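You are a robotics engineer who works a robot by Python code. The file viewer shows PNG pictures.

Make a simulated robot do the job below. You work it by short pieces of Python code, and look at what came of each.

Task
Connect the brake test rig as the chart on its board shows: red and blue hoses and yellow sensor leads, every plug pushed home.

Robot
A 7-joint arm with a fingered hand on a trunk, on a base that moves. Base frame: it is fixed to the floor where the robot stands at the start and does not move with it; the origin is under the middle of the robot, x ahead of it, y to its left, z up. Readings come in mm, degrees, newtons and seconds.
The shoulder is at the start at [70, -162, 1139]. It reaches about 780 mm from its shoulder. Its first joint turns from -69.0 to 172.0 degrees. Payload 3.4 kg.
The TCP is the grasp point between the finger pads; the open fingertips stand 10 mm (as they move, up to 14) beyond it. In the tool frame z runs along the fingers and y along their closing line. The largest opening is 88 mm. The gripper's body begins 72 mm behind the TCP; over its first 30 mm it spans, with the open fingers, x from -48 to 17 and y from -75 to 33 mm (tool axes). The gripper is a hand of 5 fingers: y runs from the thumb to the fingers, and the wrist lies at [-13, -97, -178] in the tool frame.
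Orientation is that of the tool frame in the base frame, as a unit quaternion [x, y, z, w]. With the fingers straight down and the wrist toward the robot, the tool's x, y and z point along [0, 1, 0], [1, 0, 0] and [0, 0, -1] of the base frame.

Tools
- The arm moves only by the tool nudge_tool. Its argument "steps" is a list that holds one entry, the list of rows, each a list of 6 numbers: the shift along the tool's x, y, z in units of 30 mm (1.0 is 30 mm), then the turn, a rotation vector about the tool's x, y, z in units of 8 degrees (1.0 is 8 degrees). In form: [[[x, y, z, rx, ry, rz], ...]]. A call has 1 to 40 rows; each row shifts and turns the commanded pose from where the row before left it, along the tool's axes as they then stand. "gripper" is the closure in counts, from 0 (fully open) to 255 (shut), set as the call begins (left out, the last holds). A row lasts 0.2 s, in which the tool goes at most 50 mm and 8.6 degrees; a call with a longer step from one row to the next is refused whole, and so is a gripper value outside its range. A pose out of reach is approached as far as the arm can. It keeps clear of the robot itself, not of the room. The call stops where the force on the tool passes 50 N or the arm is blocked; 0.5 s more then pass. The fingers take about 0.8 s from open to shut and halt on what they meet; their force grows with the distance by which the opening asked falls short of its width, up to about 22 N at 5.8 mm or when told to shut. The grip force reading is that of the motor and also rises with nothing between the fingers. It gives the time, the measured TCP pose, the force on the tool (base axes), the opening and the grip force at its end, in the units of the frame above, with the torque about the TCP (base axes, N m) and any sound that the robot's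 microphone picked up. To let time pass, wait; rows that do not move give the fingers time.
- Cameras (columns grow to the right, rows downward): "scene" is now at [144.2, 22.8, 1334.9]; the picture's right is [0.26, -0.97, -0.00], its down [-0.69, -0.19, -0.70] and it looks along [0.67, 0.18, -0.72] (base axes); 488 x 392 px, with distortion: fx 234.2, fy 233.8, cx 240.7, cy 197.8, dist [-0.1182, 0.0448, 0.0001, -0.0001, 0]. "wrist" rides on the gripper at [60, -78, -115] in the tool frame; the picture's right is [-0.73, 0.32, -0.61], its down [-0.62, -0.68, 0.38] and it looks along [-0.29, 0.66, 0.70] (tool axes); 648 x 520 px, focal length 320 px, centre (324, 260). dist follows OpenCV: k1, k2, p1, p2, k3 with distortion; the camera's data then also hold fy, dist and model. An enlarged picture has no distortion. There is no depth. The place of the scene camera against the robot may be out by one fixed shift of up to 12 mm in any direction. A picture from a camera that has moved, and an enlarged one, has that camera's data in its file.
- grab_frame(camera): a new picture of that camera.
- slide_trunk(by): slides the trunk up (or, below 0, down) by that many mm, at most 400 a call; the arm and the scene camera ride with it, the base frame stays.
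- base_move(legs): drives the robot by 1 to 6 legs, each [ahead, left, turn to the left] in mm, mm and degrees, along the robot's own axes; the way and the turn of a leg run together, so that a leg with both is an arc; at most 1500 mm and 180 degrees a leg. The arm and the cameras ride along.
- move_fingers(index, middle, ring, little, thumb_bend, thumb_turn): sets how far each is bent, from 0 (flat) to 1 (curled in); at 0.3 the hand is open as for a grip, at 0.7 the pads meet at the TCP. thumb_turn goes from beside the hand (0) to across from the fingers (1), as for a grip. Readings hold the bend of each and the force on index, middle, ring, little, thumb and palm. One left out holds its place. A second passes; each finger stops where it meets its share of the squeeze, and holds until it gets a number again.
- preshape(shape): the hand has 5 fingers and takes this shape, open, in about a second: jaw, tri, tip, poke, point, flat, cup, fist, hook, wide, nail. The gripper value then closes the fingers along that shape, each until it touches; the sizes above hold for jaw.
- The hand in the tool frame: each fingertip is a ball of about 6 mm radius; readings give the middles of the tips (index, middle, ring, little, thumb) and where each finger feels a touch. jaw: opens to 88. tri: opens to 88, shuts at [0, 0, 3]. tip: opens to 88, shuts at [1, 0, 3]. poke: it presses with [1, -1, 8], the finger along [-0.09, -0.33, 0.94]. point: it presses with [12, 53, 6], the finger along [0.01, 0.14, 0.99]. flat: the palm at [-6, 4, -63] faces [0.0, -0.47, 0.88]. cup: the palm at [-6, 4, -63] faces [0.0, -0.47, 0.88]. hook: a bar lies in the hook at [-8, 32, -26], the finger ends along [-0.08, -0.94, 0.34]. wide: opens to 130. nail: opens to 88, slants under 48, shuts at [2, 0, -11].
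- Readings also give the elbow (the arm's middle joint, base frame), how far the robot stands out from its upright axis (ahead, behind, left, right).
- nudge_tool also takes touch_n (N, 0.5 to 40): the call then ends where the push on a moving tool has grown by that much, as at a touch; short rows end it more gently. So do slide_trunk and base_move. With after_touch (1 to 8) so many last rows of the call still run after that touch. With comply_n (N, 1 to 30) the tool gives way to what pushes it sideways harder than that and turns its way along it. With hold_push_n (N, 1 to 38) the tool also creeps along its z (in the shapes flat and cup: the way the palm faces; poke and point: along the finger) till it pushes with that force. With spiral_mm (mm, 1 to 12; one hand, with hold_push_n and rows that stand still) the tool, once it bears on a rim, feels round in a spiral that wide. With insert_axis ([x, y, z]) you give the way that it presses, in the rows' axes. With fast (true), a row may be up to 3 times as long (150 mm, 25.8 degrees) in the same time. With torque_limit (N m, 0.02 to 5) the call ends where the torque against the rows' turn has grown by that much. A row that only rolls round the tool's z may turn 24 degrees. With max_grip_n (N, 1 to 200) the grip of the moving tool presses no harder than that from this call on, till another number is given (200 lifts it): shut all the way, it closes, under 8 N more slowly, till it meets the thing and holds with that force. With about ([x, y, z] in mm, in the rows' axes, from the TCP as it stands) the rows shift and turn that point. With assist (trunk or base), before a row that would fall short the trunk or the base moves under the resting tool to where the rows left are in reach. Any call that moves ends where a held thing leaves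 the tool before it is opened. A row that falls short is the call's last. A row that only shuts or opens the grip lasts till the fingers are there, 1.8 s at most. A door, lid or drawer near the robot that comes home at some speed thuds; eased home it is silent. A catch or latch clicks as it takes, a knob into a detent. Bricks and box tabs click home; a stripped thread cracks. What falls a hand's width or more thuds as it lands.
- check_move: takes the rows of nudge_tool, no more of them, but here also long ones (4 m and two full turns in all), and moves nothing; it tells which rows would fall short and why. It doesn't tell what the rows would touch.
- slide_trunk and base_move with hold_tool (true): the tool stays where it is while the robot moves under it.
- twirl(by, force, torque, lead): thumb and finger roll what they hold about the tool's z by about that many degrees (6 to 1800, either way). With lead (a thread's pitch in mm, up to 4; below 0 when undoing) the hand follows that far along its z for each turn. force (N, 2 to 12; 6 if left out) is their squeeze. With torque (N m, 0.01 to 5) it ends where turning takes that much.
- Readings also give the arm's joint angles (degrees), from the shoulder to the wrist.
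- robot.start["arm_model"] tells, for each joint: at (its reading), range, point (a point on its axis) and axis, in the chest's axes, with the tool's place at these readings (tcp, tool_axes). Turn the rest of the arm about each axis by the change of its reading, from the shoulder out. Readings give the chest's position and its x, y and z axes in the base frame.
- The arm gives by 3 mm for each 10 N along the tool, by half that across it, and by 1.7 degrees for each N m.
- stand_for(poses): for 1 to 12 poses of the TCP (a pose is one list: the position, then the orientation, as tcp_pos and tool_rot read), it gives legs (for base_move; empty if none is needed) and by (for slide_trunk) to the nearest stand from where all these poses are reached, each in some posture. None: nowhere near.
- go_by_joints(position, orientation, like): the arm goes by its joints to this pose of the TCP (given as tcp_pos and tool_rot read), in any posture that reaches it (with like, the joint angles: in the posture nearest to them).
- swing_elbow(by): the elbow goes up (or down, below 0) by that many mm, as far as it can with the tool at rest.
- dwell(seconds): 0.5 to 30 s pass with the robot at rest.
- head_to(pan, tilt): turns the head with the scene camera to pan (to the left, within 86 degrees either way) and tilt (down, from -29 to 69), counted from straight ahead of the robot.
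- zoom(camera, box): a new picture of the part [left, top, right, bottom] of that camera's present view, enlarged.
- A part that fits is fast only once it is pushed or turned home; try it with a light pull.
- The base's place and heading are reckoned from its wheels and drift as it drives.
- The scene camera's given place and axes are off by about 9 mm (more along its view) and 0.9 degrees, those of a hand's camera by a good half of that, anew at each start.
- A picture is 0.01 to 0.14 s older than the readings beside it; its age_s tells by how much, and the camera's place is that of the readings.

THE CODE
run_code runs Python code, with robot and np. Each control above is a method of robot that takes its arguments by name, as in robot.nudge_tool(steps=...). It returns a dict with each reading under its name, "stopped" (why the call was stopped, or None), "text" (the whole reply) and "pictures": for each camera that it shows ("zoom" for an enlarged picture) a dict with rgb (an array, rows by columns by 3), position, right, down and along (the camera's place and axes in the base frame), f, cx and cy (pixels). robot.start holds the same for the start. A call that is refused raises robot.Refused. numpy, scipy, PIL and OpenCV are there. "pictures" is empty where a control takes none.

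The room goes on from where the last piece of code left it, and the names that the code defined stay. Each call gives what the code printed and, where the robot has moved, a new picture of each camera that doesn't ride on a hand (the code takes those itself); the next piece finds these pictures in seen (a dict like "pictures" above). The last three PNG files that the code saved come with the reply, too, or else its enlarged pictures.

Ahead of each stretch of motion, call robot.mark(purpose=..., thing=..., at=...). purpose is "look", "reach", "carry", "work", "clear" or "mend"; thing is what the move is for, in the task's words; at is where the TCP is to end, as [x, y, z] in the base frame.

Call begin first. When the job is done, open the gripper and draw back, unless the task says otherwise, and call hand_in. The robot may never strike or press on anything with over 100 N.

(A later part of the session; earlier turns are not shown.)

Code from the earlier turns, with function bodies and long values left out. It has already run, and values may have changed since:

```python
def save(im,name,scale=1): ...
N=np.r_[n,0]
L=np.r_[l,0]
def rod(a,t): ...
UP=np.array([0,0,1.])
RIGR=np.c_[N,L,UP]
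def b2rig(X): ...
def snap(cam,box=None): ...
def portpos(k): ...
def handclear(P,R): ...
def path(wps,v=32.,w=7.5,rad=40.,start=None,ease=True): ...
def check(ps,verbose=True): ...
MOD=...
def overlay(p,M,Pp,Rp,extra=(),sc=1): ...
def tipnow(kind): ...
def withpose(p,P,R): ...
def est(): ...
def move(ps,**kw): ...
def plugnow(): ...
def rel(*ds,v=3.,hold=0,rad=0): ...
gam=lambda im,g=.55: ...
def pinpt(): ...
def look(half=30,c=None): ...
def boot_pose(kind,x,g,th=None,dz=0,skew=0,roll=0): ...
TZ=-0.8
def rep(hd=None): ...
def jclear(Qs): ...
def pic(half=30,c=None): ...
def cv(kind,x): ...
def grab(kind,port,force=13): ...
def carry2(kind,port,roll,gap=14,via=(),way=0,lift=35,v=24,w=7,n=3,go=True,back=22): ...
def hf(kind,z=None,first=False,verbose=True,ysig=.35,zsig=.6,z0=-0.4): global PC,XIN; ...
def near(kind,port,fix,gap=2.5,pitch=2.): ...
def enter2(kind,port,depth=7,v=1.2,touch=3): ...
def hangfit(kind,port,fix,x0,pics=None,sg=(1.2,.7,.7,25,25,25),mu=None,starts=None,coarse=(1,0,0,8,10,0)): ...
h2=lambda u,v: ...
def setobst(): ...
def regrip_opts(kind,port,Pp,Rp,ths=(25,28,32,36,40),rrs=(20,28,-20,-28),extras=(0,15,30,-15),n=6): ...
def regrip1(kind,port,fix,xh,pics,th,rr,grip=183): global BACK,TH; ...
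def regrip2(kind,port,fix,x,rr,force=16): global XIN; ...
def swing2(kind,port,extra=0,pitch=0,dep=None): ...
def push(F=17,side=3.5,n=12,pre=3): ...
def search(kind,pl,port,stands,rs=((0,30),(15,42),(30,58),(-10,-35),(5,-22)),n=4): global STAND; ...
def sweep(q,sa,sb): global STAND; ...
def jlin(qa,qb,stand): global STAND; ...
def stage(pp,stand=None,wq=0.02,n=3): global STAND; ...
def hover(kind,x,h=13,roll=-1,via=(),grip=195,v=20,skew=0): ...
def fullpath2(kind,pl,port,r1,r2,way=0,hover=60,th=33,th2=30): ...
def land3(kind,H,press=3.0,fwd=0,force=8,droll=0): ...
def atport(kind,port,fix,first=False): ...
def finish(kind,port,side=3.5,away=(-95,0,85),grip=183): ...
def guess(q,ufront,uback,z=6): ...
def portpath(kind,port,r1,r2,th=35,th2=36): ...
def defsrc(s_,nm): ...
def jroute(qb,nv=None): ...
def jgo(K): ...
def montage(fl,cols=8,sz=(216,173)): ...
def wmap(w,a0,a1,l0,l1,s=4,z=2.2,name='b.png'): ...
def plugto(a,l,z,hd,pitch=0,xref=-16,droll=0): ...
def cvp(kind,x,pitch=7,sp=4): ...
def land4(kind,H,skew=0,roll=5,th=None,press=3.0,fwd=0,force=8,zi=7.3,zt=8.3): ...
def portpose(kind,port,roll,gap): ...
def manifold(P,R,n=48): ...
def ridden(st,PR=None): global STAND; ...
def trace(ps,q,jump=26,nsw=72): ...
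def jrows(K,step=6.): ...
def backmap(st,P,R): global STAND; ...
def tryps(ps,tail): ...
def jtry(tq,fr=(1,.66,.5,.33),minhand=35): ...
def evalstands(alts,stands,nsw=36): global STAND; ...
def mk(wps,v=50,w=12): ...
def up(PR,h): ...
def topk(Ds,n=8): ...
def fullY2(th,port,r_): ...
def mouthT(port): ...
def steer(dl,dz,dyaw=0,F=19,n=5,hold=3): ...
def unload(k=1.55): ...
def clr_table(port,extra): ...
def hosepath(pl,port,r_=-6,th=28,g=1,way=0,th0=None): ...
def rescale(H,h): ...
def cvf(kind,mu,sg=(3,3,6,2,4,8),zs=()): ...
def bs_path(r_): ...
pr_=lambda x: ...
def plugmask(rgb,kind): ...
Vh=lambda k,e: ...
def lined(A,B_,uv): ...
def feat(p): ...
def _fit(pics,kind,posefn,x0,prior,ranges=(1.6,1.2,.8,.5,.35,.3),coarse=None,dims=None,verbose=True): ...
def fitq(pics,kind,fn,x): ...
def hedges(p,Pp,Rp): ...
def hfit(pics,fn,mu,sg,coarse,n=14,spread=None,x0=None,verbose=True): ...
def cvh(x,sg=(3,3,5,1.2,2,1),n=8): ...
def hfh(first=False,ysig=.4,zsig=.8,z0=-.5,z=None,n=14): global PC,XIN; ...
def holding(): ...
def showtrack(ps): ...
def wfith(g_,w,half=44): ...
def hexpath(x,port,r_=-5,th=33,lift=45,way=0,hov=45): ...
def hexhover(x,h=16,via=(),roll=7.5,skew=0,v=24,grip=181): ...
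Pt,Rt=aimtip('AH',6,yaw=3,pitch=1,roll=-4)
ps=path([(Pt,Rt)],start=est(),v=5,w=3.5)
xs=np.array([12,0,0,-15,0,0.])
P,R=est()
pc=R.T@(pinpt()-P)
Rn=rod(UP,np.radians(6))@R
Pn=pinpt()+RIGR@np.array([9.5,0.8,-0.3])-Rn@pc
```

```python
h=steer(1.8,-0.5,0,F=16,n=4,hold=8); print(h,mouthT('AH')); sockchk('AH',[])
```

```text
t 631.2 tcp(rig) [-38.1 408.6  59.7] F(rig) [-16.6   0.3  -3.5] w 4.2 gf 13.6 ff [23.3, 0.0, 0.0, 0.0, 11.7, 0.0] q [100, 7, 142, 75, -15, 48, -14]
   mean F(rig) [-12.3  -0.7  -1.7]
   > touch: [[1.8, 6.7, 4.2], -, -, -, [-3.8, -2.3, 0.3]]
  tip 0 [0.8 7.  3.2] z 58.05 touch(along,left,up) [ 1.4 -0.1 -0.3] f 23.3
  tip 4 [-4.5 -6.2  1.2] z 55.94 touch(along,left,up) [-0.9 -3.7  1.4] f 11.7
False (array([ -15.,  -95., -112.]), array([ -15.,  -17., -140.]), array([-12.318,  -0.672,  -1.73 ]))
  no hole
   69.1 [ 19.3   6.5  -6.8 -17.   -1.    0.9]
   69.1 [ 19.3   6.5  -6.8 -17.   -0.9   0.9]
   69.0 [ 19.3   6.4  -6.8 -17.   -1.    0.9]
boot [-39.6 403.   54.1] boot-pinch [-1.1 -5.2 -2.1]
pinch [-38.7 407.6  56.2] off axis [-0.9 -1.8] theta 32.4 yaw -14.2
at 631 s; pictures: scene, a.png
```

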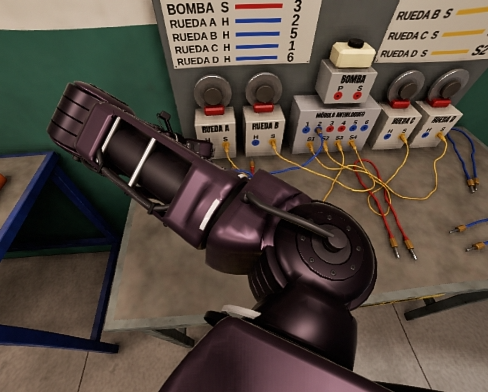

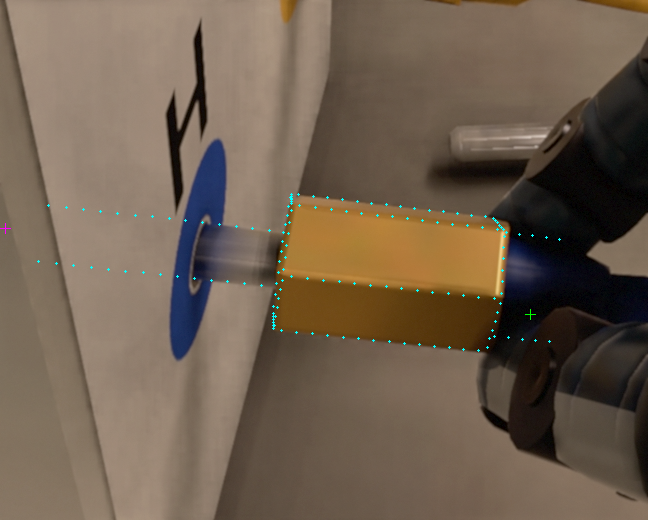

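```python
h=steer(1.8,-1.3,-3,F=15,n=4,hold=4); print(h,mouthT('AH')); xs[1:3]=0; sockchk('AH',[])
```

```text
t 633.1 tcp(rig) [-29.9 409.5  57.9] F(rig) [-9.8 -1.3  0.6] w 4.2 gf 13.8 ff [18.8, 0.1, 0.0, 0.0, 10.9, 0.0] q [98, 8, 142, 70, -14, 52, -14]
   mean F(rig) [-9.1 -1.6 -0.5]
   > touch: [[3.8, 6.1, 3.2], -, -, -, [-2.7, -1.7, -0.4]]
  tip 0 [2.3 7.4 2.9] z 57.989999999999995 touch(along,left,up) [1.7 0.9 0.5] f 18.8
  tip 4 [-4.7 -5.2  0.8] z 55.029999999999994 touch(along,left,up) [-0.  -3.5  2.3] f 10.9
False (array([-23., -17., -70.]), array([ -22.,   -4., -130.]), array([-9.144, -1.615, -0.47 ]))
  no hole
   66.9 [ 27.1   5.1  -5.5 -15.1  -0.9   0.6]
   66.7 [ 27.1   5.   -5.3 -15.1  -0.9   0.6]
   66.7 [ 27.1   5.   -5.3 -15.1  -0.9   0.6]
boot [-32.2 404.7  55.5] boot-pinch [-1.3 -3.7 -0.2]
pinch [-31.  407.8  55.7] off axis [-0.6 -2.3] theta 32.2 yaw -17.0
at 633 s; pictures: scene, a.png
```

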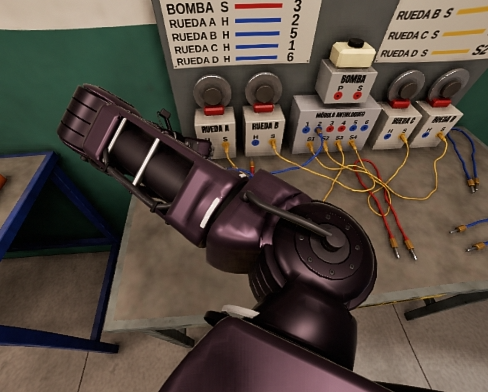

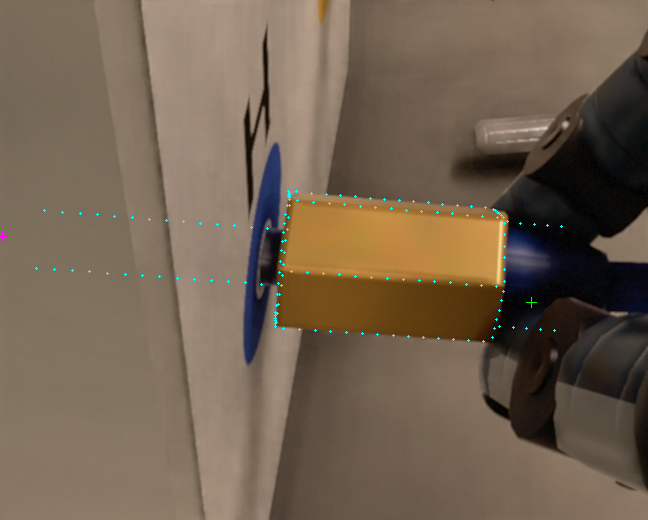

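```python
h=steer(0.6,0,0,F=15,n=3,hold=3); print(h,mouthT('AH')); save(pic(30,portpos('AH')-N*14),'a.png')
```

```text
t 634.6 tcp(rig) [-28.2 409.2  58. ] F(rig) [-13.1  -1.7  -0.3] w 4.2 gf 14.3 ff [21.6, 0.1, 0.0, 0.1, 11.2, 0.0] q [98, 9, 142, 69, -14, 53, -14]
   mean F(rig) [-10.7  -1.9  -1.1]
   > touch: [[2.4, 7.2, 3.3], -, -, -, [-2.4, -0.6, -0.5]]
   > heard: snap
  tip 0 [2.3 7.4 2.9] z 58.669999999999995 touch(along,left,up) [ 0.3  0.1 -0.3] f 21.6
  tip 4 [-5.3 -3.5  0.5] z 55.72 touch(along,left,up) [ 1.  -3.2  2.6] f 11.2
True (array([ 14., -18., -57.]), array([  15.,   17., -130.]), array([-10.676,  -1.937,  -1.06 ]))
at 635 s; pictures: scene, a.png
```

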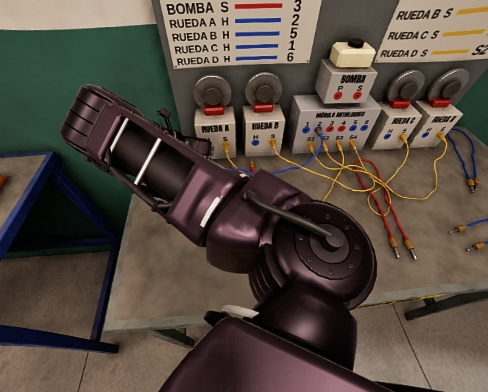

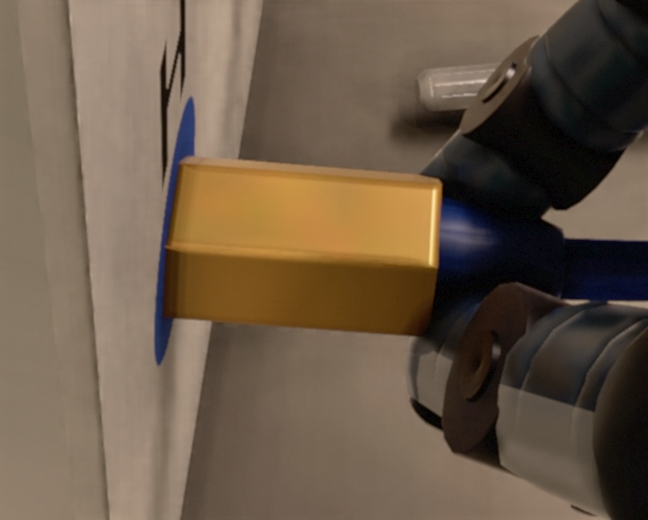

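```python
ok=finish('h','AH',side=3,away=(-150,-10,120),grip=181); print(ok)
w=withpose(snap('wrist'),*est()); wmap(w,-480,0,-60,460,s=2)
```

```text
t 636.2 tcp(rig) [-32.1 409.1  55.4] F(rig) [ 3.7 -1.9 -2.3] w 2.8 gf 13.3 ff [10.3, 0.1, 0.1, 0.0, 9.0, 0.0] q [99, 8, 142, 72, -14, 51, -14]
   mean F(rig) [ 2.8 -1.6 -2.5]
   > touch: [[2.5, 6.8, -0.2], -, -, -, [-0.1, -1.9, -1.0]]
PULL 2.8
11 rows; hand clearance 24.4 | every row is in reach
meas-plan [-1.1 -1.8 -0.3] 0.16 t 640.0 tcp(rig) [-182.8  398.6  176.3] F(rig) [-0.3  0.6  0.7] w 29.0 gf 0.1 ff [0.0, 0.1, 0.0, 0.0, 0.1, 0.1] q [128, -13, 147, 117, -20, 43, -5]
True
at 640 s; pictures: scene, a.png, b.png
```

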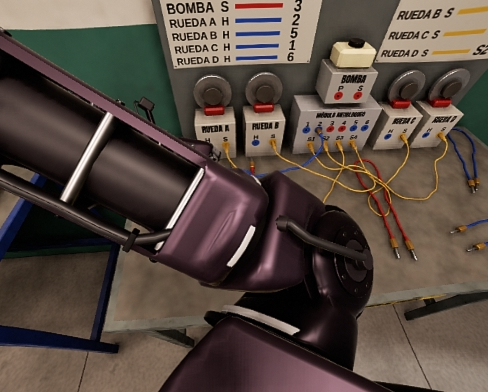

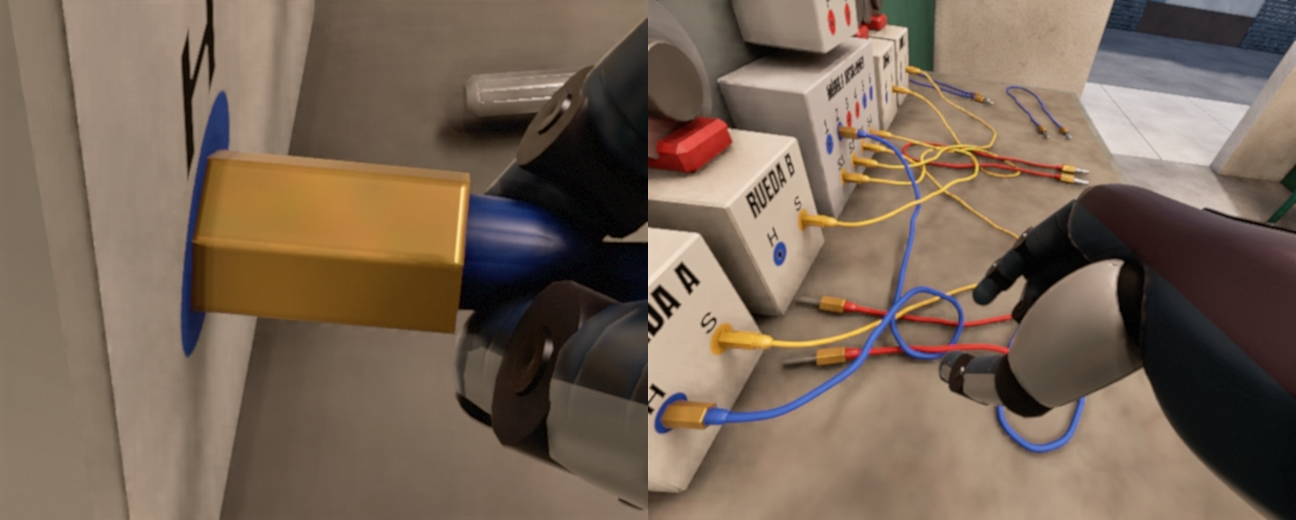

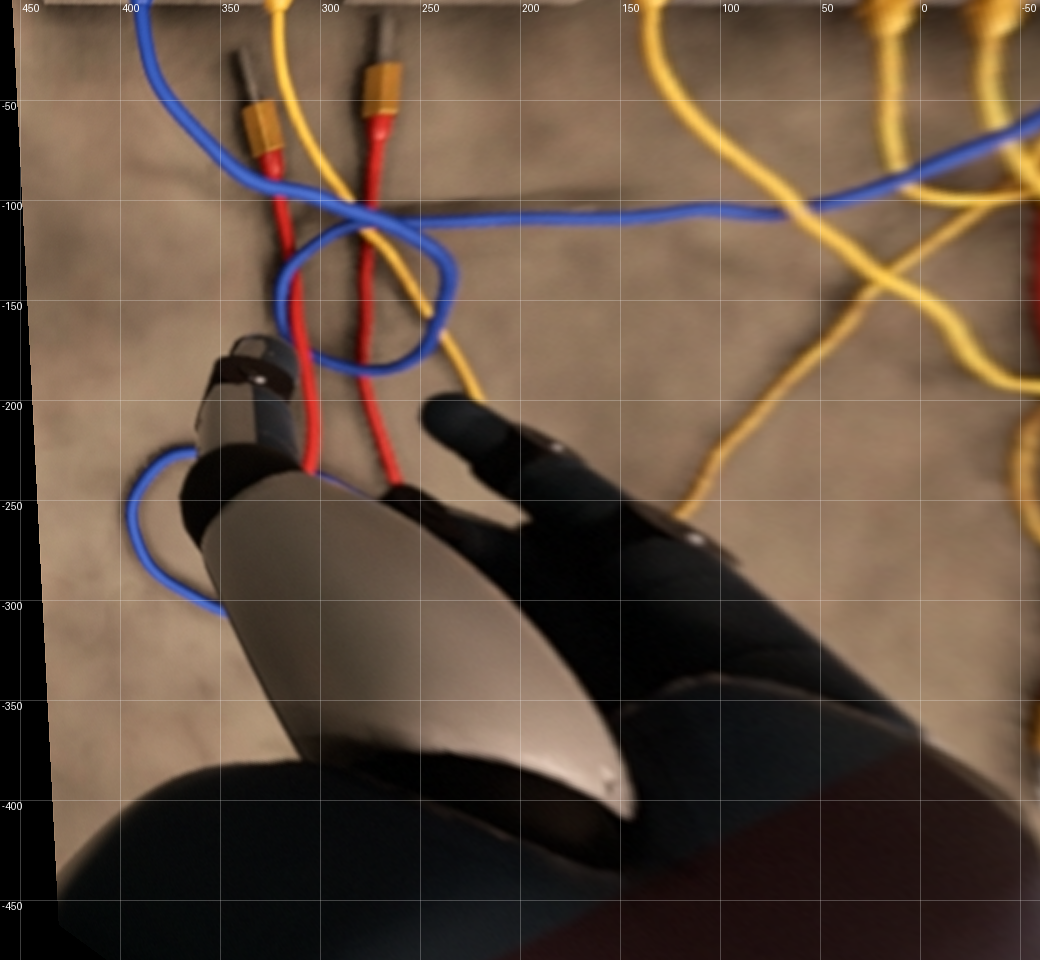

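```python
xB2a=np.array([-350,78,-111,TZ,0,0.])
pp=hosepath(xB2a[:3],'BH',r_=-5,th=32); res_=stage(pp)
Pg,Rg=boot_pose('h',xB2a,1,roll=1.5); ps=path([(Pg+UP*90+L*40+N*30,Rg),(Pg+UP*40,Rg)],start=est(),v=28,rad=30); check(ps+[(Pg,Rg)]); showtrack(ps+pp[1:])
```

```text
[127  50 116 118   7  41   2] margin 18
    arm first {'hand': 74, 'elbow': 190, 'body': 107, 'dev': 56, 'len': 383, 'sink': 0} sweep (71, -684)
    base first sweep (175, -684) {'hand': 74, 'elbow': 190, 'body': 107, 'dev': 56, 'len': 383, 'sink': 0}
[145  55 111 118 -15  41  23] margin 18
    arm first {'hand': 76, 'elbow': 201, 'body': 107, 'dev': 84, 'len': 411, 'sink': 0} sweep (71, -684)
    base first sweep (175, -684) {'hand': 76, 'elbow': 201, 'body': 107, 'dev': 84, 'len': 411, 'sink': 0}
[112  44 118 118  28  45 -17] margin 18
    arm first {'hand': 72, 'elbow': 183, 'body': 107, 'dev': 37, 'len': 370, 'sink': 0} sweep (71, -684)
    base first sweep (175, -684) {'hand': 72, 'elbow': 183, 'body': 107, 'dev': 37, 'len': 370, 'sink': 0}
19 rows; hand clearance 9.4 | every row is in reach
margin 6 [[123, -17, 140, 118, -7, 42, -16], [103, 11, 116, 121, 37, 57, -28], [90, 30, 121, 117, 50, 54, -39], [86, 7, 116, 98, 71, 16, -106]]
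at 640 s; pictures: scene
```

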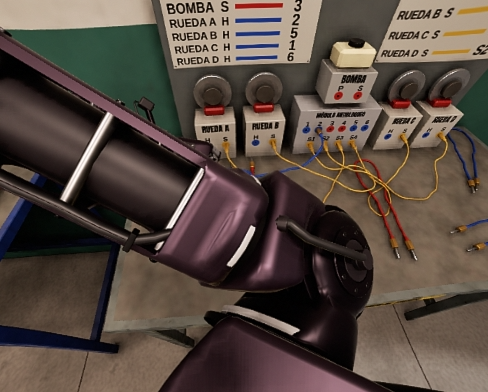

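```python
robot.mark(purpose='reach',thing='plug of the second blue hose',at=Pg.tolist())
move(ps,gripper=188); w=withpose(snap('wrist'),*est()); save(gam(w['rgb'],.8),'a.png'); wmap(w,-480,-200,-40,200,s=3)
```

```text
meas-plan [-0.8  3.   0.7] 0.34 t 644.7 tcp(rig) [-344.8  100.4   49.6] F(rig) [ 0.2  0.5 -0.1] w 23.6 gf 0.0 ff [0.0, 0.1, 0.1, 0.1, 0.0, 0.0] q [129, 53, 119, 118, 2, 37, 10]
at 645 s; pictures: scene, a.png, b.png
```

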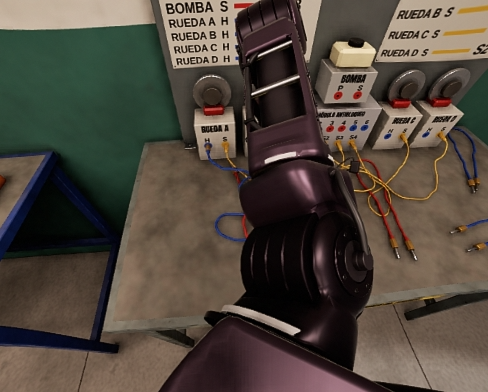

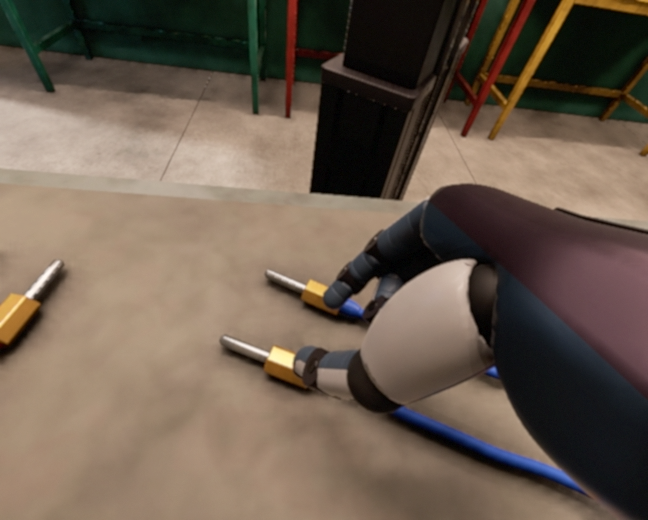

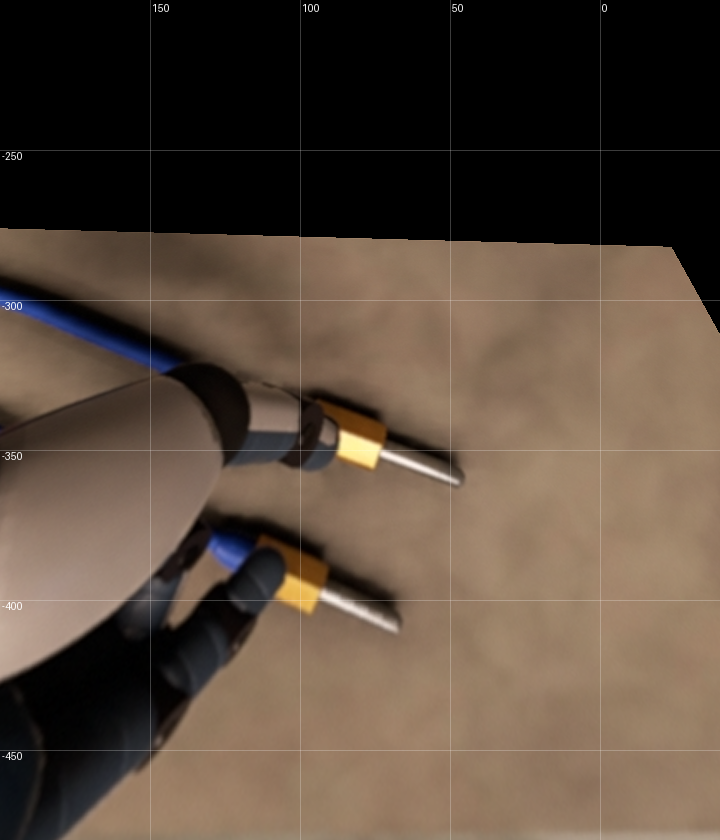

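```python
defsrc('''def pinguess(w,utip,ubase,z=6.2):
    A=b2rig(onz(cw(w),*utip,ZT+z)); B=b2rig(onz(cw(w),*ubase,ZT+z)); u=(A-B)[:2]/np.linalg.norm((A-B)[:2]); c=A[:2]-u*41.5
    return c[0],c[1],np.degrees(np.arctan2(u[1],u[0]))''','pinguess')
g_=pinguess(w,(221,341),(269,358)); print(g_); x,im=wfith(g_,w); g2=pinguess(w,(265,273),(305,290)); print(g2); xB2b,im2=wfith(g2,w); xB2a=x; save(np.hstack([im,im2]),'b.png')
if np.abs(x[:2]-g_[:2]).max()<5:
    Pg,Rg=boot_pose('h',x,1,roll=0.5); ps=path([(Pg+UP*14,Rg)],start=est(),v=12)
    if check(ps+[(Pg,Rg)]): move(ps); H=cvh(x)
```

```text
(np.float64(-342.5590077009282), np.float64(86.68780640087253), np.float64(-108.65994516632313))
   67.4 [-342.6   85.5 -110.2   -0.2    0.3   -0.6]
(np.float64(-386.70681285483533), np.float64(104.77608383517435), np.float64(-114.33214471447475))
   70.7 [-387.4  104.6 -114.3   -0.8    0.1   -0.1]
5 rows; hand clearance 10.1 | every row is in reach
meas-plan [0.3 0.2 0.7] 0.15 t 645.9 tcp(rig) [-335.8  104.2   23.4] F(rig) [ 0.3 -0.4 -0.9] w 23.6 gf 0.1 ff [0.1, 0.0, 0.1, 0.1, 0.0, 0.1] q [123, 56, 127, 113, 0, 38, 13]
   64.0 [-342.7   85.  -110.4    0.6    1.7   -0.5]
boot - pinch (along,left,up) [  1.66   0.51 -13.56] yaw -0.2
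at 646 s; pictures: scene, b.png, a.png
```

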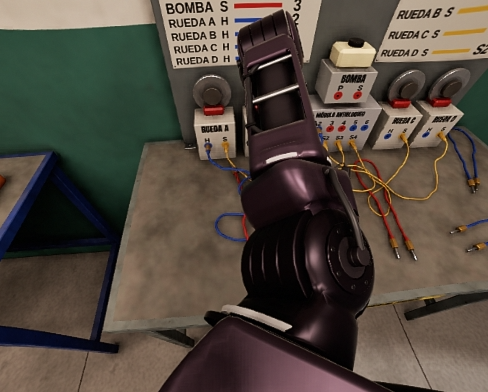

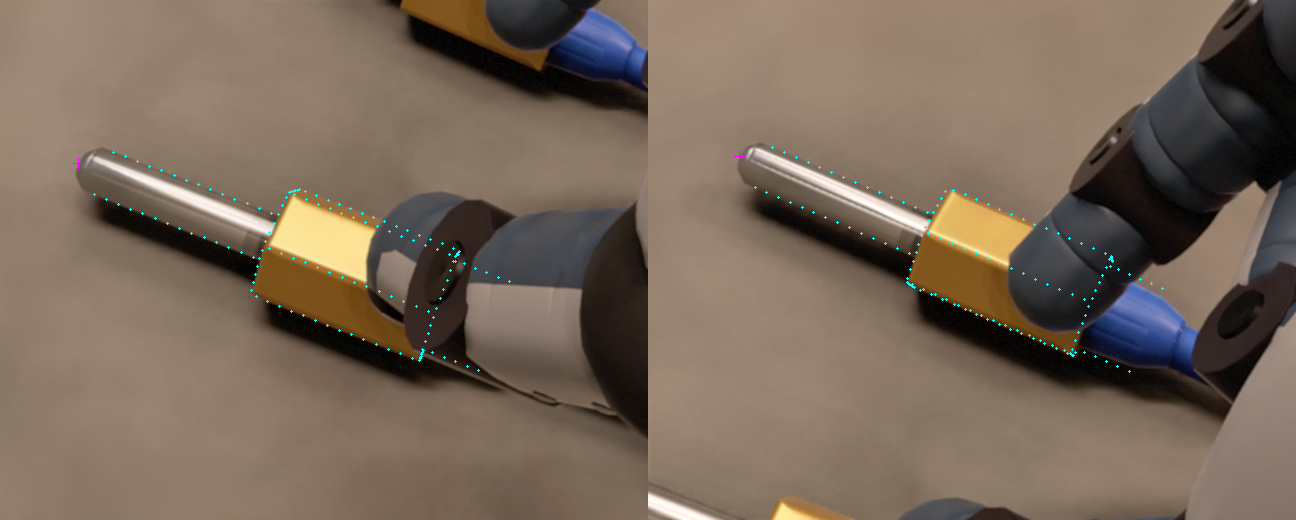

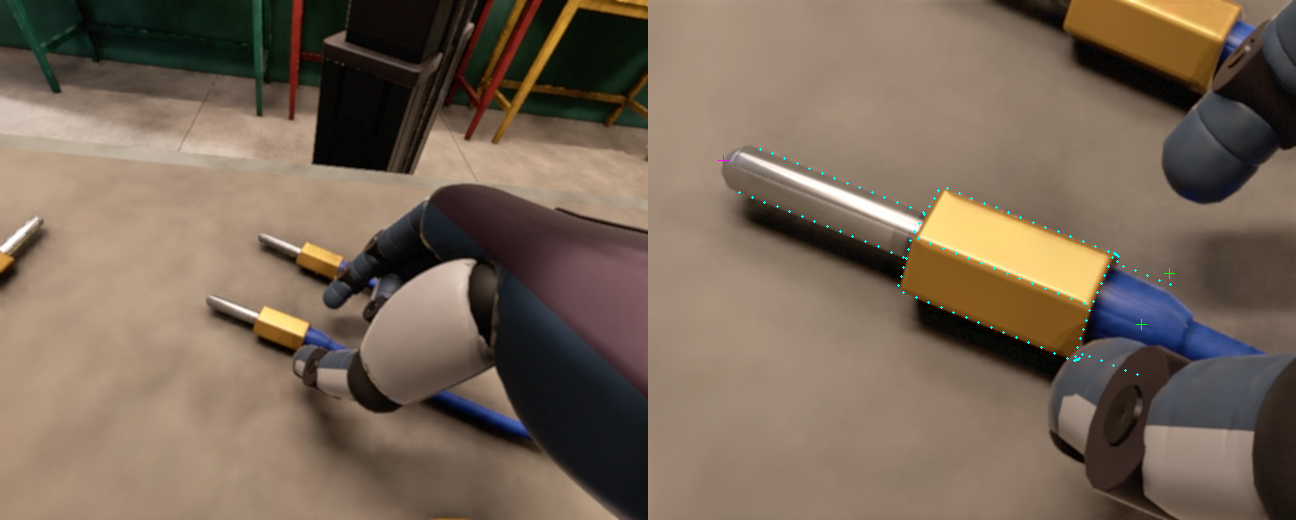

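```python
defsrc('''def pick(H,port,what,roll=1.,press=3.4):
    if not land4('h',H,roll=roll,press=press,force=10,zi=6.6,zt=7.6): return
    rows([Z6]*4,gripper=255,max_grip_n=10); rep(H['hd'])
    if rd['finger forces'][4]<2: print('NO GRIP'); return
    robot.mark(purpose='carry',thing=what,at=(portpos(port)-N*72).tolist())
    F=meanF()[2]; rows([rowv((0,0,F/2.6)),rowv((0,0,4)),rowv((0,0,7)),rowv((0,0,10)),rowv((0,0,8))],max_grip_n=14); rep(H['hd'])
    im=hfh(first=True); w=snap('wrist'); save(np.hstack([gam(w['rgb'],.8),im]),'a.png')''','pick')
H['B']=H['B']-RIGR@np.array([.5,0,0]); pick(H,'BH','blue hose plug to RUEDA B H')
```

```text
6 rows; hand clearance 6.5 | every row is in reach
meas-plan [-0.7 -0.2  3.2] 0.57 t 647.2 tcp(rig) [-338.3  103.3    8.4] F(rig) [-0.3 -0.1  9.1] w 23.9 gf 0.0 ff [8.5, 0.1, 0.0, 0.0, 0.8, 0.0] q [121, 58, 130, 111, -2, 38, 16]
   mean F(rig) [-0.4 -0.3  8.9]
   > touch: [[-4.2, 16.0, 9.1], -, -, -, [-4.0, -20.2, 8.1]]
  tip 0 [ 0.6 16.5  3.1] z 6.76 touch(along,left,up) [-0.8  0.6 -7.6] f 8.5
  tip 4 [  0.6 -17.9   2.2] z 8.11 touch(along,left,up) [-0.7  2.4 -7.4] f 0.8
t 648.6 tcp(rig) [-338.1  102.5    9.2] F(rig) [-2.6  1.5  9.3] w 6.2 gf 9.9 ff [16.0, 0.0, 0.1, 0.0, 7.4, 0.1] q [121, 58, 130, 111, -2, 38, 16]
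   mean F(rig) [-2.2  1.3 10.1]
   > touch: [[-1.9, 7.1, 7.8], -, -, -, [-0.3, -5.9, 3.3]]
  tip 0 [0.7 7.3 3.7] z 6.31 touch(along,left,up) [ 0.   0.3 -4.9] f 16.0
  tip 4 [ -0.1 -10.1   1.7] z 7.819999999999999 touch(along,left,up) [ 0.7 -4.2 -1.5] f 7.4
t 650.0 tcp(rig) [-336.9  101.9   39.7] F(rig) [-0.6  0.1 -0.2] w 5.5 gf 6.4 ff [6.0, 0.0, 0.0, 0.1, 6.1, 0.0] q [127, 54, 122, 115, 0, 39, 13]
   > touch: [[0.4, 4.0, 4.3], -, -, -, [0.4, -6.3, 3.2]]
  tip 0 [0.7 7.3 3.7] z 37.3 touch(along,left,up) [ 0.1  3.3 -0.6] f 6.0
  tip 4 [ -0.1 -10.1   1.7] z 38.919999999999995 touch(along,left,up) [ 1.2 -3.8 -1.1] f 6.1
   81.3 [ 0.1 -0.2 -1.2  2.8 -2.6  3.2]
   68.5 [ 0.  -0.2 -1.   2.8 -2.5  1.9]
   64.4 [ 0.1 -0.1 -0.9  1.3  0.1  3. ]
plug axis [-0.307 -0.95   0.051] centre [-343.    83.    36.5] in tool [15.5 -1.7 13.3]
  PC [ 0.37 -1.04  3.44]
at 650 s; pictures: scene, a.png
```

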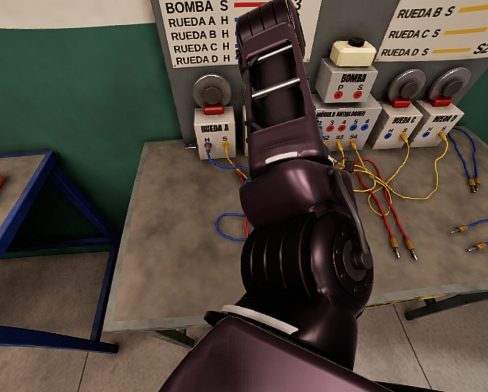

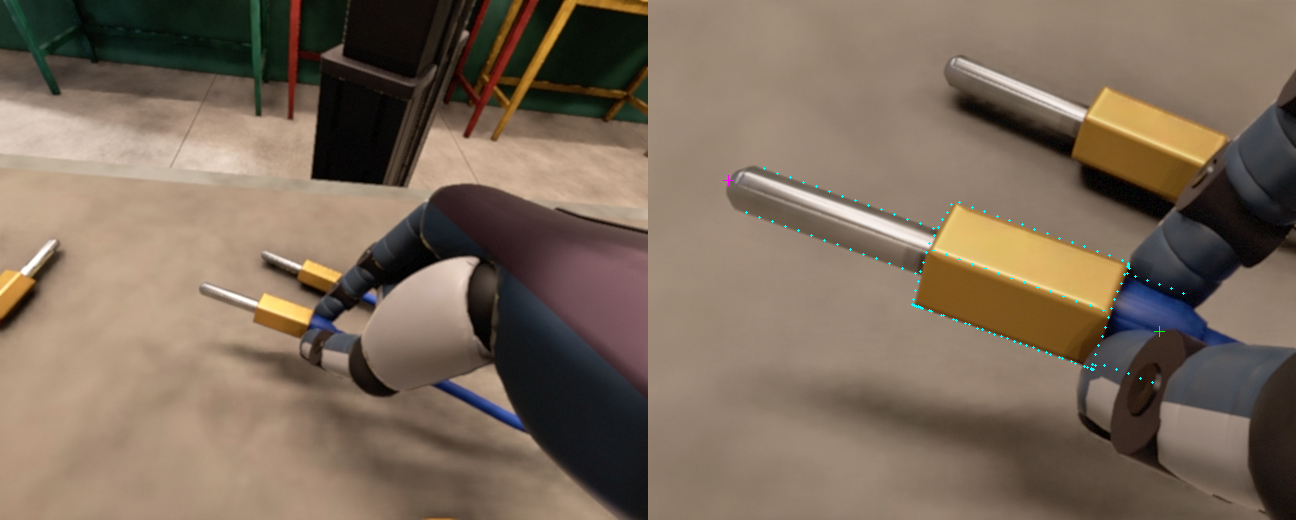

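```python
Pt,Rt=aimtip('BH',13,yaw=0,pitch=2,roll=-4)
wp=[plugto(-305,120,80,-92),plugto(-225,140,105,-60),plugto(-145,195,105,-24,droll=-3),(Pt-N*18+UP*16,Rt),(Pt,Rt)]
ps=path(wp,start=est(),v=20,w=5.5,rad=35); full=path(wp+[(Pt+N*45,Rt)],start=est(),v=25,w=8,ease=False)
check(full); showtrack(full)
if check(ps): move(ps); rep(); tipchk('BH',['BH'],z0=-1.)
```

```text
17 rows; hand clearance 22.2 | every row is in reach
margin 23 [[112, 41, 122, 118, 24, 42, -15], [93, 12, 109, 121, 53, 47, -64], [96, 2, 115, 119, 64, 21, -97], [89, 7, 115, 97, 60, 22, -98]]
23 rows; hand clearance 36.9 | every row is in reach
meas-plan [-0.5  0.6 -2.1] 0.33 t 655.7 tcp(rig) [-75.  258.6  61.8] F(rig) [ 0.1 -0.2  0.2] w 5.2 gf 6.6 ff [5.8, 0.1, 0.1, 0.0, 5.9, 0.0] q [105, 12, 131, 109, -36, 7, -12]
   > touch: [[0.2, 4.4, 3.6], -, -, -, [-0.1, -5.3, 2.8]]
  tip 0 [1.3 6.4 3.8] z 60.529999999999994 touch(along,left,up) [-1.   2.  -0.5] f 5.8
  tip 4 [ -0.1 -10.1   1.7] z 60.629999999999995 touch(along,left,up) [ 0.3 -4.9 -0.6] f 5.9
  hole BH off(l,z) [-2.4 -3.5] r 3.78 42
  fix [1.52 0.42 0.54]
   81.5 [ 0.2 -0.  -1.2  3.7 -6.  -3.1]
   75.1 [ 0.2  0.  -1.   2.6 -3.9 -2.5]
   52.5 [-1.8  0.1 -1.4  1.6 -2.2  3.8]
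plug axis [1.    0.02  0.019] centre [-53.5 259.8  59. ] in tool [16.  -1.9 12.2]
  PC [ 0.27 -0.82  3.2 ]
tip-port [-12.06   2.34   1.8 ] yaw 1.1 nose-up 1.1
at 656 s; pictures: scene, a.png
```

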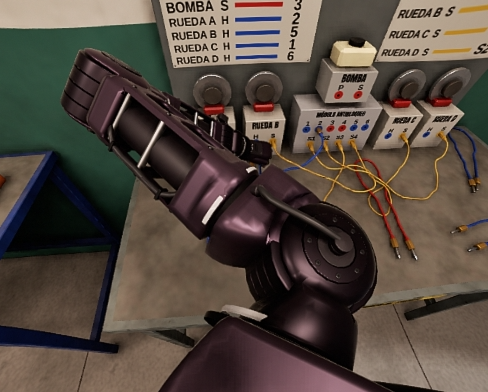

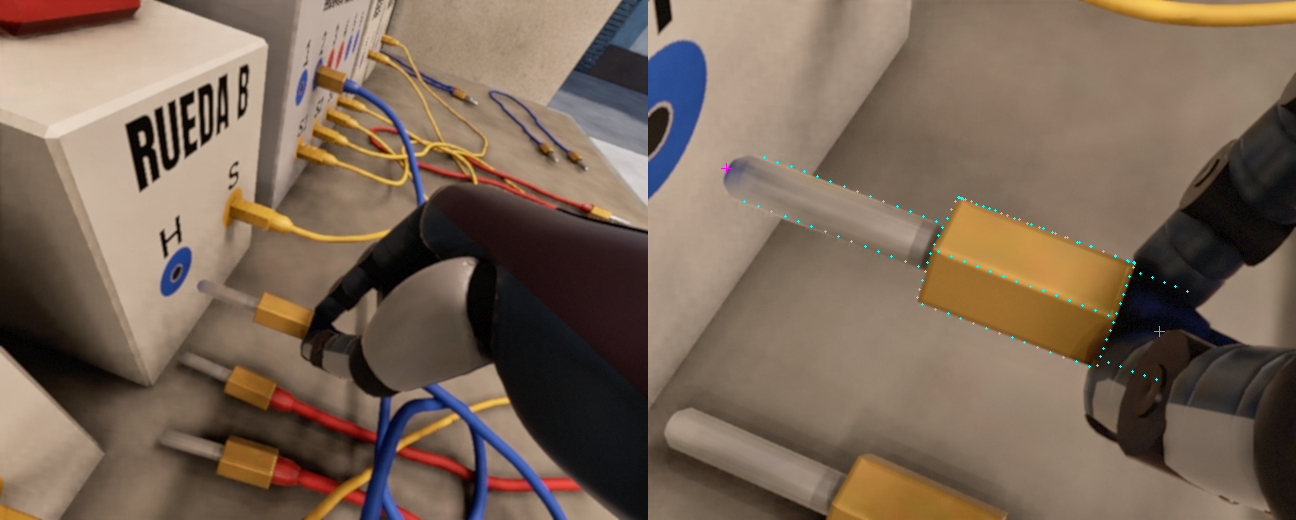

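```python
robot.mark(purpose='work',thing='push the blue hose plug into RUEDA B H',at=(portpos('BH')-N*32).tolist())
e=b2rig(portpos('BH'))-tipnow('h'); move(rel((e[0]-6,e[1],e[2]),(e[0]-3,e[1],e[2]),v=3.5,hold=1)); e=tipchk('BH',['BH'],z0=-1.)
w,z=look(20,portpos('BH')-N*6); save(gam(overlay(z,MOD['h'],*plugnow(),extra=[portpos('BH')]),.7),'b.png')
```

```text
meas-plan [-1.3 -0.6 -0.7] 0.03 t 656.8 tcp(rig) [-65.2 257.2  59.5] F(rig) [-1.  -0.6 -0.8] w 5.2 gf 6.3 ff [5.8, 0.0, 0.0, 0.0, 6.0, 0.0] q [105, 13, 131, 107, -36, 8, -13]
   > touch: [[-1.0, 4.1, 3.0], -, -, -, [0.0, -6.6, 2.9]]
  hole BH off(l,z) [ 0.39 -0.14] r 3.68 40
  fix [-0.03 -0.33  0.2 ]
   77.5 [ 0.4 -0.1 -0.9  2.6 -4.9 -3.3]
   75.8 [ 0.4 -0.1 -0.9  1.7 -3.4 -3.5]
   69.8 [ 0.9 -0.2 -1.2  5.3 -9.7 -3. ]
plug axis [1. 0. 0.] centre [-44.9 256.7  57.2] in tool [15.9 -1.8 12.2]
  PC [ 0.05 -1.04  3.05]
tip-port [-3.44 -1.52 -0.79] yaw 0.0 nose-up 0.0
at 657 s; pictures: scene, a.png, b.png
```

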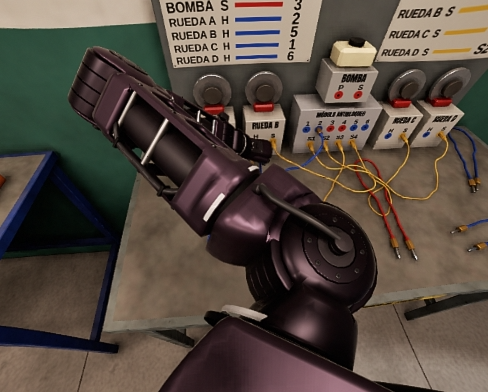

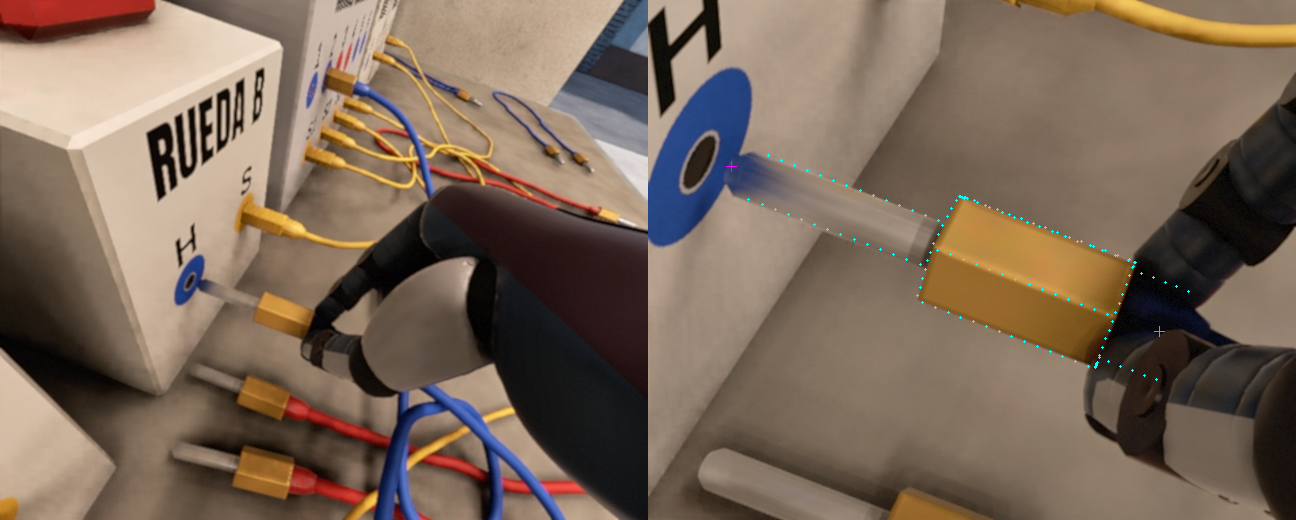

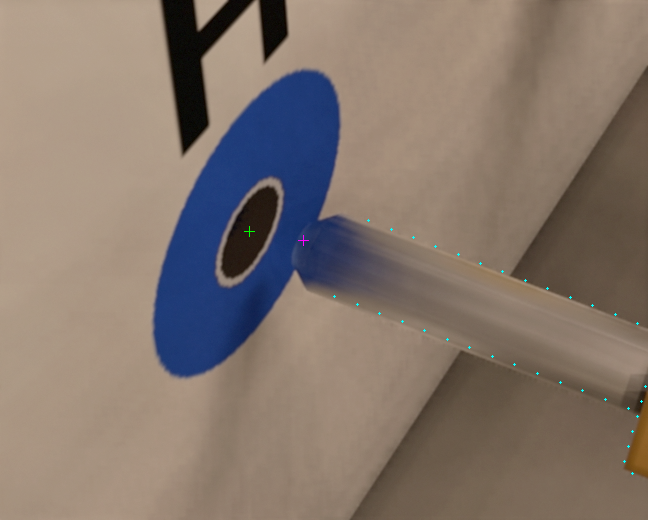

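```python
move(rel((1.2,1.0,.8),(7,1.0,.9),(12,1.1,1.),(20.5,1.1,1.),v=2.),touch_n=4); rep(); xs=np.array([15,0,0,-5,0,0.]); print(mouthT('BH')); sockchk('BH',[])
```

```text
STOPPED: stopped in row 11: the force on the tool changed by as much as was asked; the commanded pose now lies on the row's line, as far along as the tool got
meas-plan [-7.1 -1.6  0. ] 0.11 t 659.5 tcp(rig) [-51.1 255.2  61.4] F(rig) [-1.6 -0.2  0.8] w 4.9 gf 11.0 ff [10.1, 0.1, 0.0, 0.1, 11.0, 0.0] q [106, 16, 132, 104, -36, 11, -14]
   > touch: [[0.7, 5.0, 3.8], -, -, -, [-0.3, -4.9, 2.9]]
  tip 0 [1.1 6.8 3. ] z 60.94 touch(along,left,up) [ 0.1  1.7 -1. ] f 10.1
  tip 4 [ -0.1 -10.1   1.7] z 60.379999999999995 touch(along,left,up) [ 0.1 -5.3 -0.8] f 11.0
(array([-1., 35., 35.]), array([ 0.,  0., 30.]), array([-1.606, -0.177,  0.8  ]))
  no hole
   73.3 [ 9.6  2.4 -1.1 -7.3 -0.4  0.4]
   73.3 [ 9.6  2.4 -1.1 -7.3 -0.4  0.4]
   73.3 [ 9.6  2.4 -1.1 -7.3 -0.4  0.4]
boot [-49.9 255.8  57.3] boot-pinch [-0.1 -1.2 -2.5]
pinch [-49.7 256.4  59.9] off axis [-1.9  1.9] theta 27.2 yaw -2.7
at 659 s; pictures: scene, a.png
```

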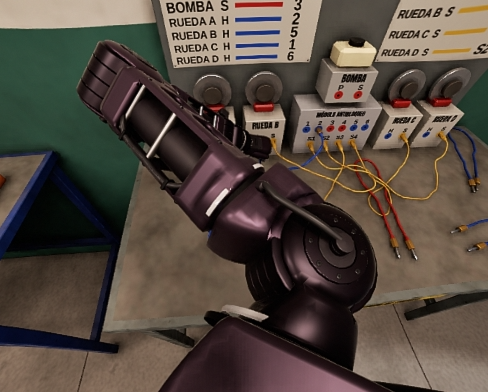

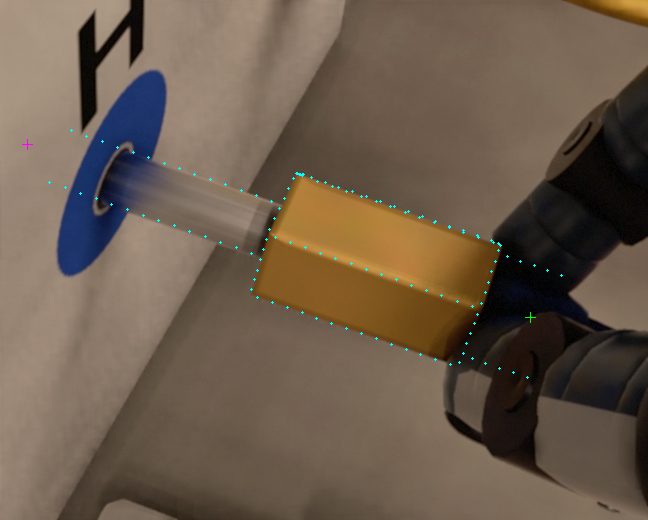

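```python
move(rel((1.5,1.3,-.3),(9.5,1.8,-.4),v=2.5),touch_n=7); rep(); print(mouthT('BH')); sockchk('BH',[])
```

```text
meas-plan [-2.1  0.2  0.8] 0.05 t 660.8 tcp(rig) [-44.4 257.7  62.1] F(rig) [-5.6 -0.4  1.8] w 4.7 gf 13.9 ff [13.2, 0.0, 0.0, 0.0, 13.3, 0.1] q [106, 17, 133, 101, -36, 13, -15]
   > touch: [[1.8, 5.1, 4.2], -, -, -, [-0.9, -6.2, 2.8]]
  tip 0 [1.1 6.8 3. ] z 61.29 touch(along,left,up) [ 1.2  1.6 -0.9] f 13.2
  tip 4 [-0.5 -8.7  3.1] z 59.4 touch(along,left,up) [-0.6 -2.5  0.3] f 13.3
(array([ 1., 96.,  4.]), array([  1.,  41., -10.]), array([-5.615, -0.414,  1.8  ]))
  no hole
   72.3 [16.4  0.4 -1.5 -7.3 -0.3  0.5]
   72.3 [16.4  0.4 -1.5 -7.3 -0.3  0.5]
   72.3 [16.4  0.4 -1.5 -7.3 -0.3  0.5]
boot [-43.1 257.6  57.3] boot-pinch [-1.  -0.6 -2.2]
pinch [-42.1 257.6  59.6] off axis [-0.6  1.6] theta 27.3 yaw -2.7
at 661 s; pictures: scene, a.png
```

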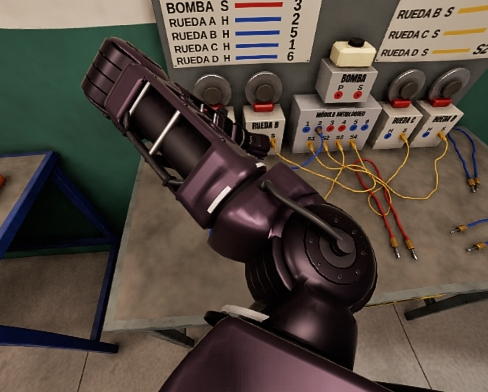

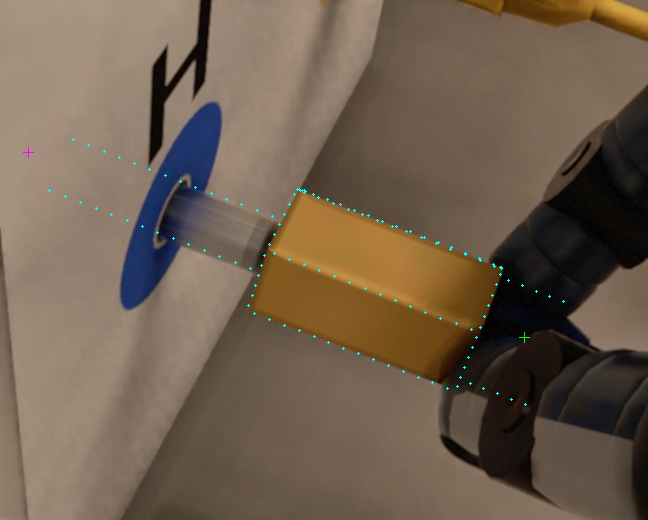

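```python
h=steer(1.3,0.8,0,F=14.5,n=4,hold=5); print(h,mouthT('BH')); xs[1:3]=0; sockchk('BH',[])
```

```text
t 662.9 tcp(rig) [-39.7 257.5  63.4] F(rig) [-13.1   2.   -0.1] w 4.6 gf 13.8 ff [14.4, 0.1, 0.0, 0.1, 14.2, 0.0] q [107, 18, 133, 100, -36, 15, -16]
   mean F(rig) [-11.4   0.4   0.6]
   > touch: [[0.4, 5.0, 3.9], -, -, -, [-1.4, -6.9, 3.1]]
  tip 0 [1.1 6.8 3. ] z 62.8 touch(along,left,up) [-0.1  1.7 -1.2] f 14.4
  tip 4 [-0.5 -8.7  3.1] z 60.89 touch(along,left,up) [-0.9 -1.8 -0.3] f 14.2
False (array([-32., -35., -92.]), array([-29.,   8., -60.]), array([-11.416,   0.448,   0.56 ]))
  no hole
   70.4 [19.4  0.5 -0.1 -7.5 -1.   0.6]
   70.4 [19.4  0.5 -0.2 -7.5 -1.   0.6]
   69.6 [19.3  0.6 -0.3 -7.6 -1.1  0.6]
boot [-40.1 256.9  58.5] boot-pinch [-2.2 -0.8 -2.5]
pinch [-37.9 257.1  61.1] off axis [-1.2  3.1] theta 27.1 yaw -2.8
at 663 s; pictures: scene, a.png
```

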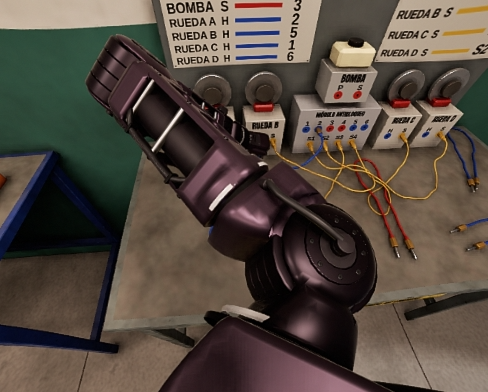

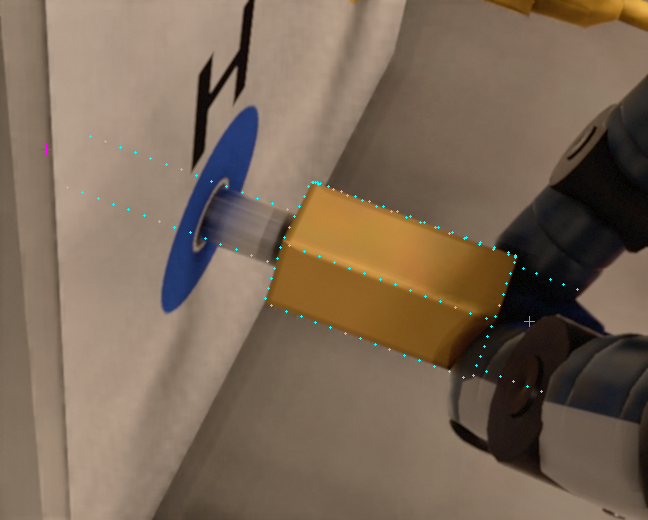

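```python
h=steer(1.4,-0.4,0,F=16,n=3,hold=6); print(h,mouthT('BH')); xs[1:3]=0; sockchk('BH',[])
```

```text
t 665.1 tcp(rig) [-30.8 258.2  62.5] F(rig) [-9.8 -0.5  0.4] w 4.9 gf 14.5 ff [14.7, 0.0, 0.0, 0.0, 14.4, 0.1] q [107, 19, 134, 97, -36, 16, -17]
   mean F(rig) [-9.6 -0.2  0.8]
   > touch: [[0.4, 4.5, 4.4], -, -, -, [-0.5, -4.6, 2.4]]
   > heard: snap
  tip 0 [0.7 8.6 2.2] z 62.83 touch(along,left,up) [ 0.9  3.9 -2.4] f 14.7
  tip 4 [-0.3 -8.3  2.4] z 61.019999999999996 touch(along,left,up) [-0.4 -3.7  0.2] f 14.4
True (array([ 7., -5., -1.]), array([  5.,  19., -10.]), array([-9.601, -0.232,  0.78 ]))
  no hole
   66.2 [28.6  0.7 -1.8 -6.8 -1.1  0.4]
   66.2 [28.6  0.8 -1.9 -6.8 -1.1  0.4]
   66.2 [28.6  0.8 -1.9 -6.8 -1.1  0.4]
boot [-30.8 256.8  57.4] boot-pinch [-0.9 -1.3 -3.8]
pinch [-30.  257.4  61.2] off axis [-0.8  3.2] theta 27.1 yaw -2.8
at 665 s; pictures: scene, a.png
```

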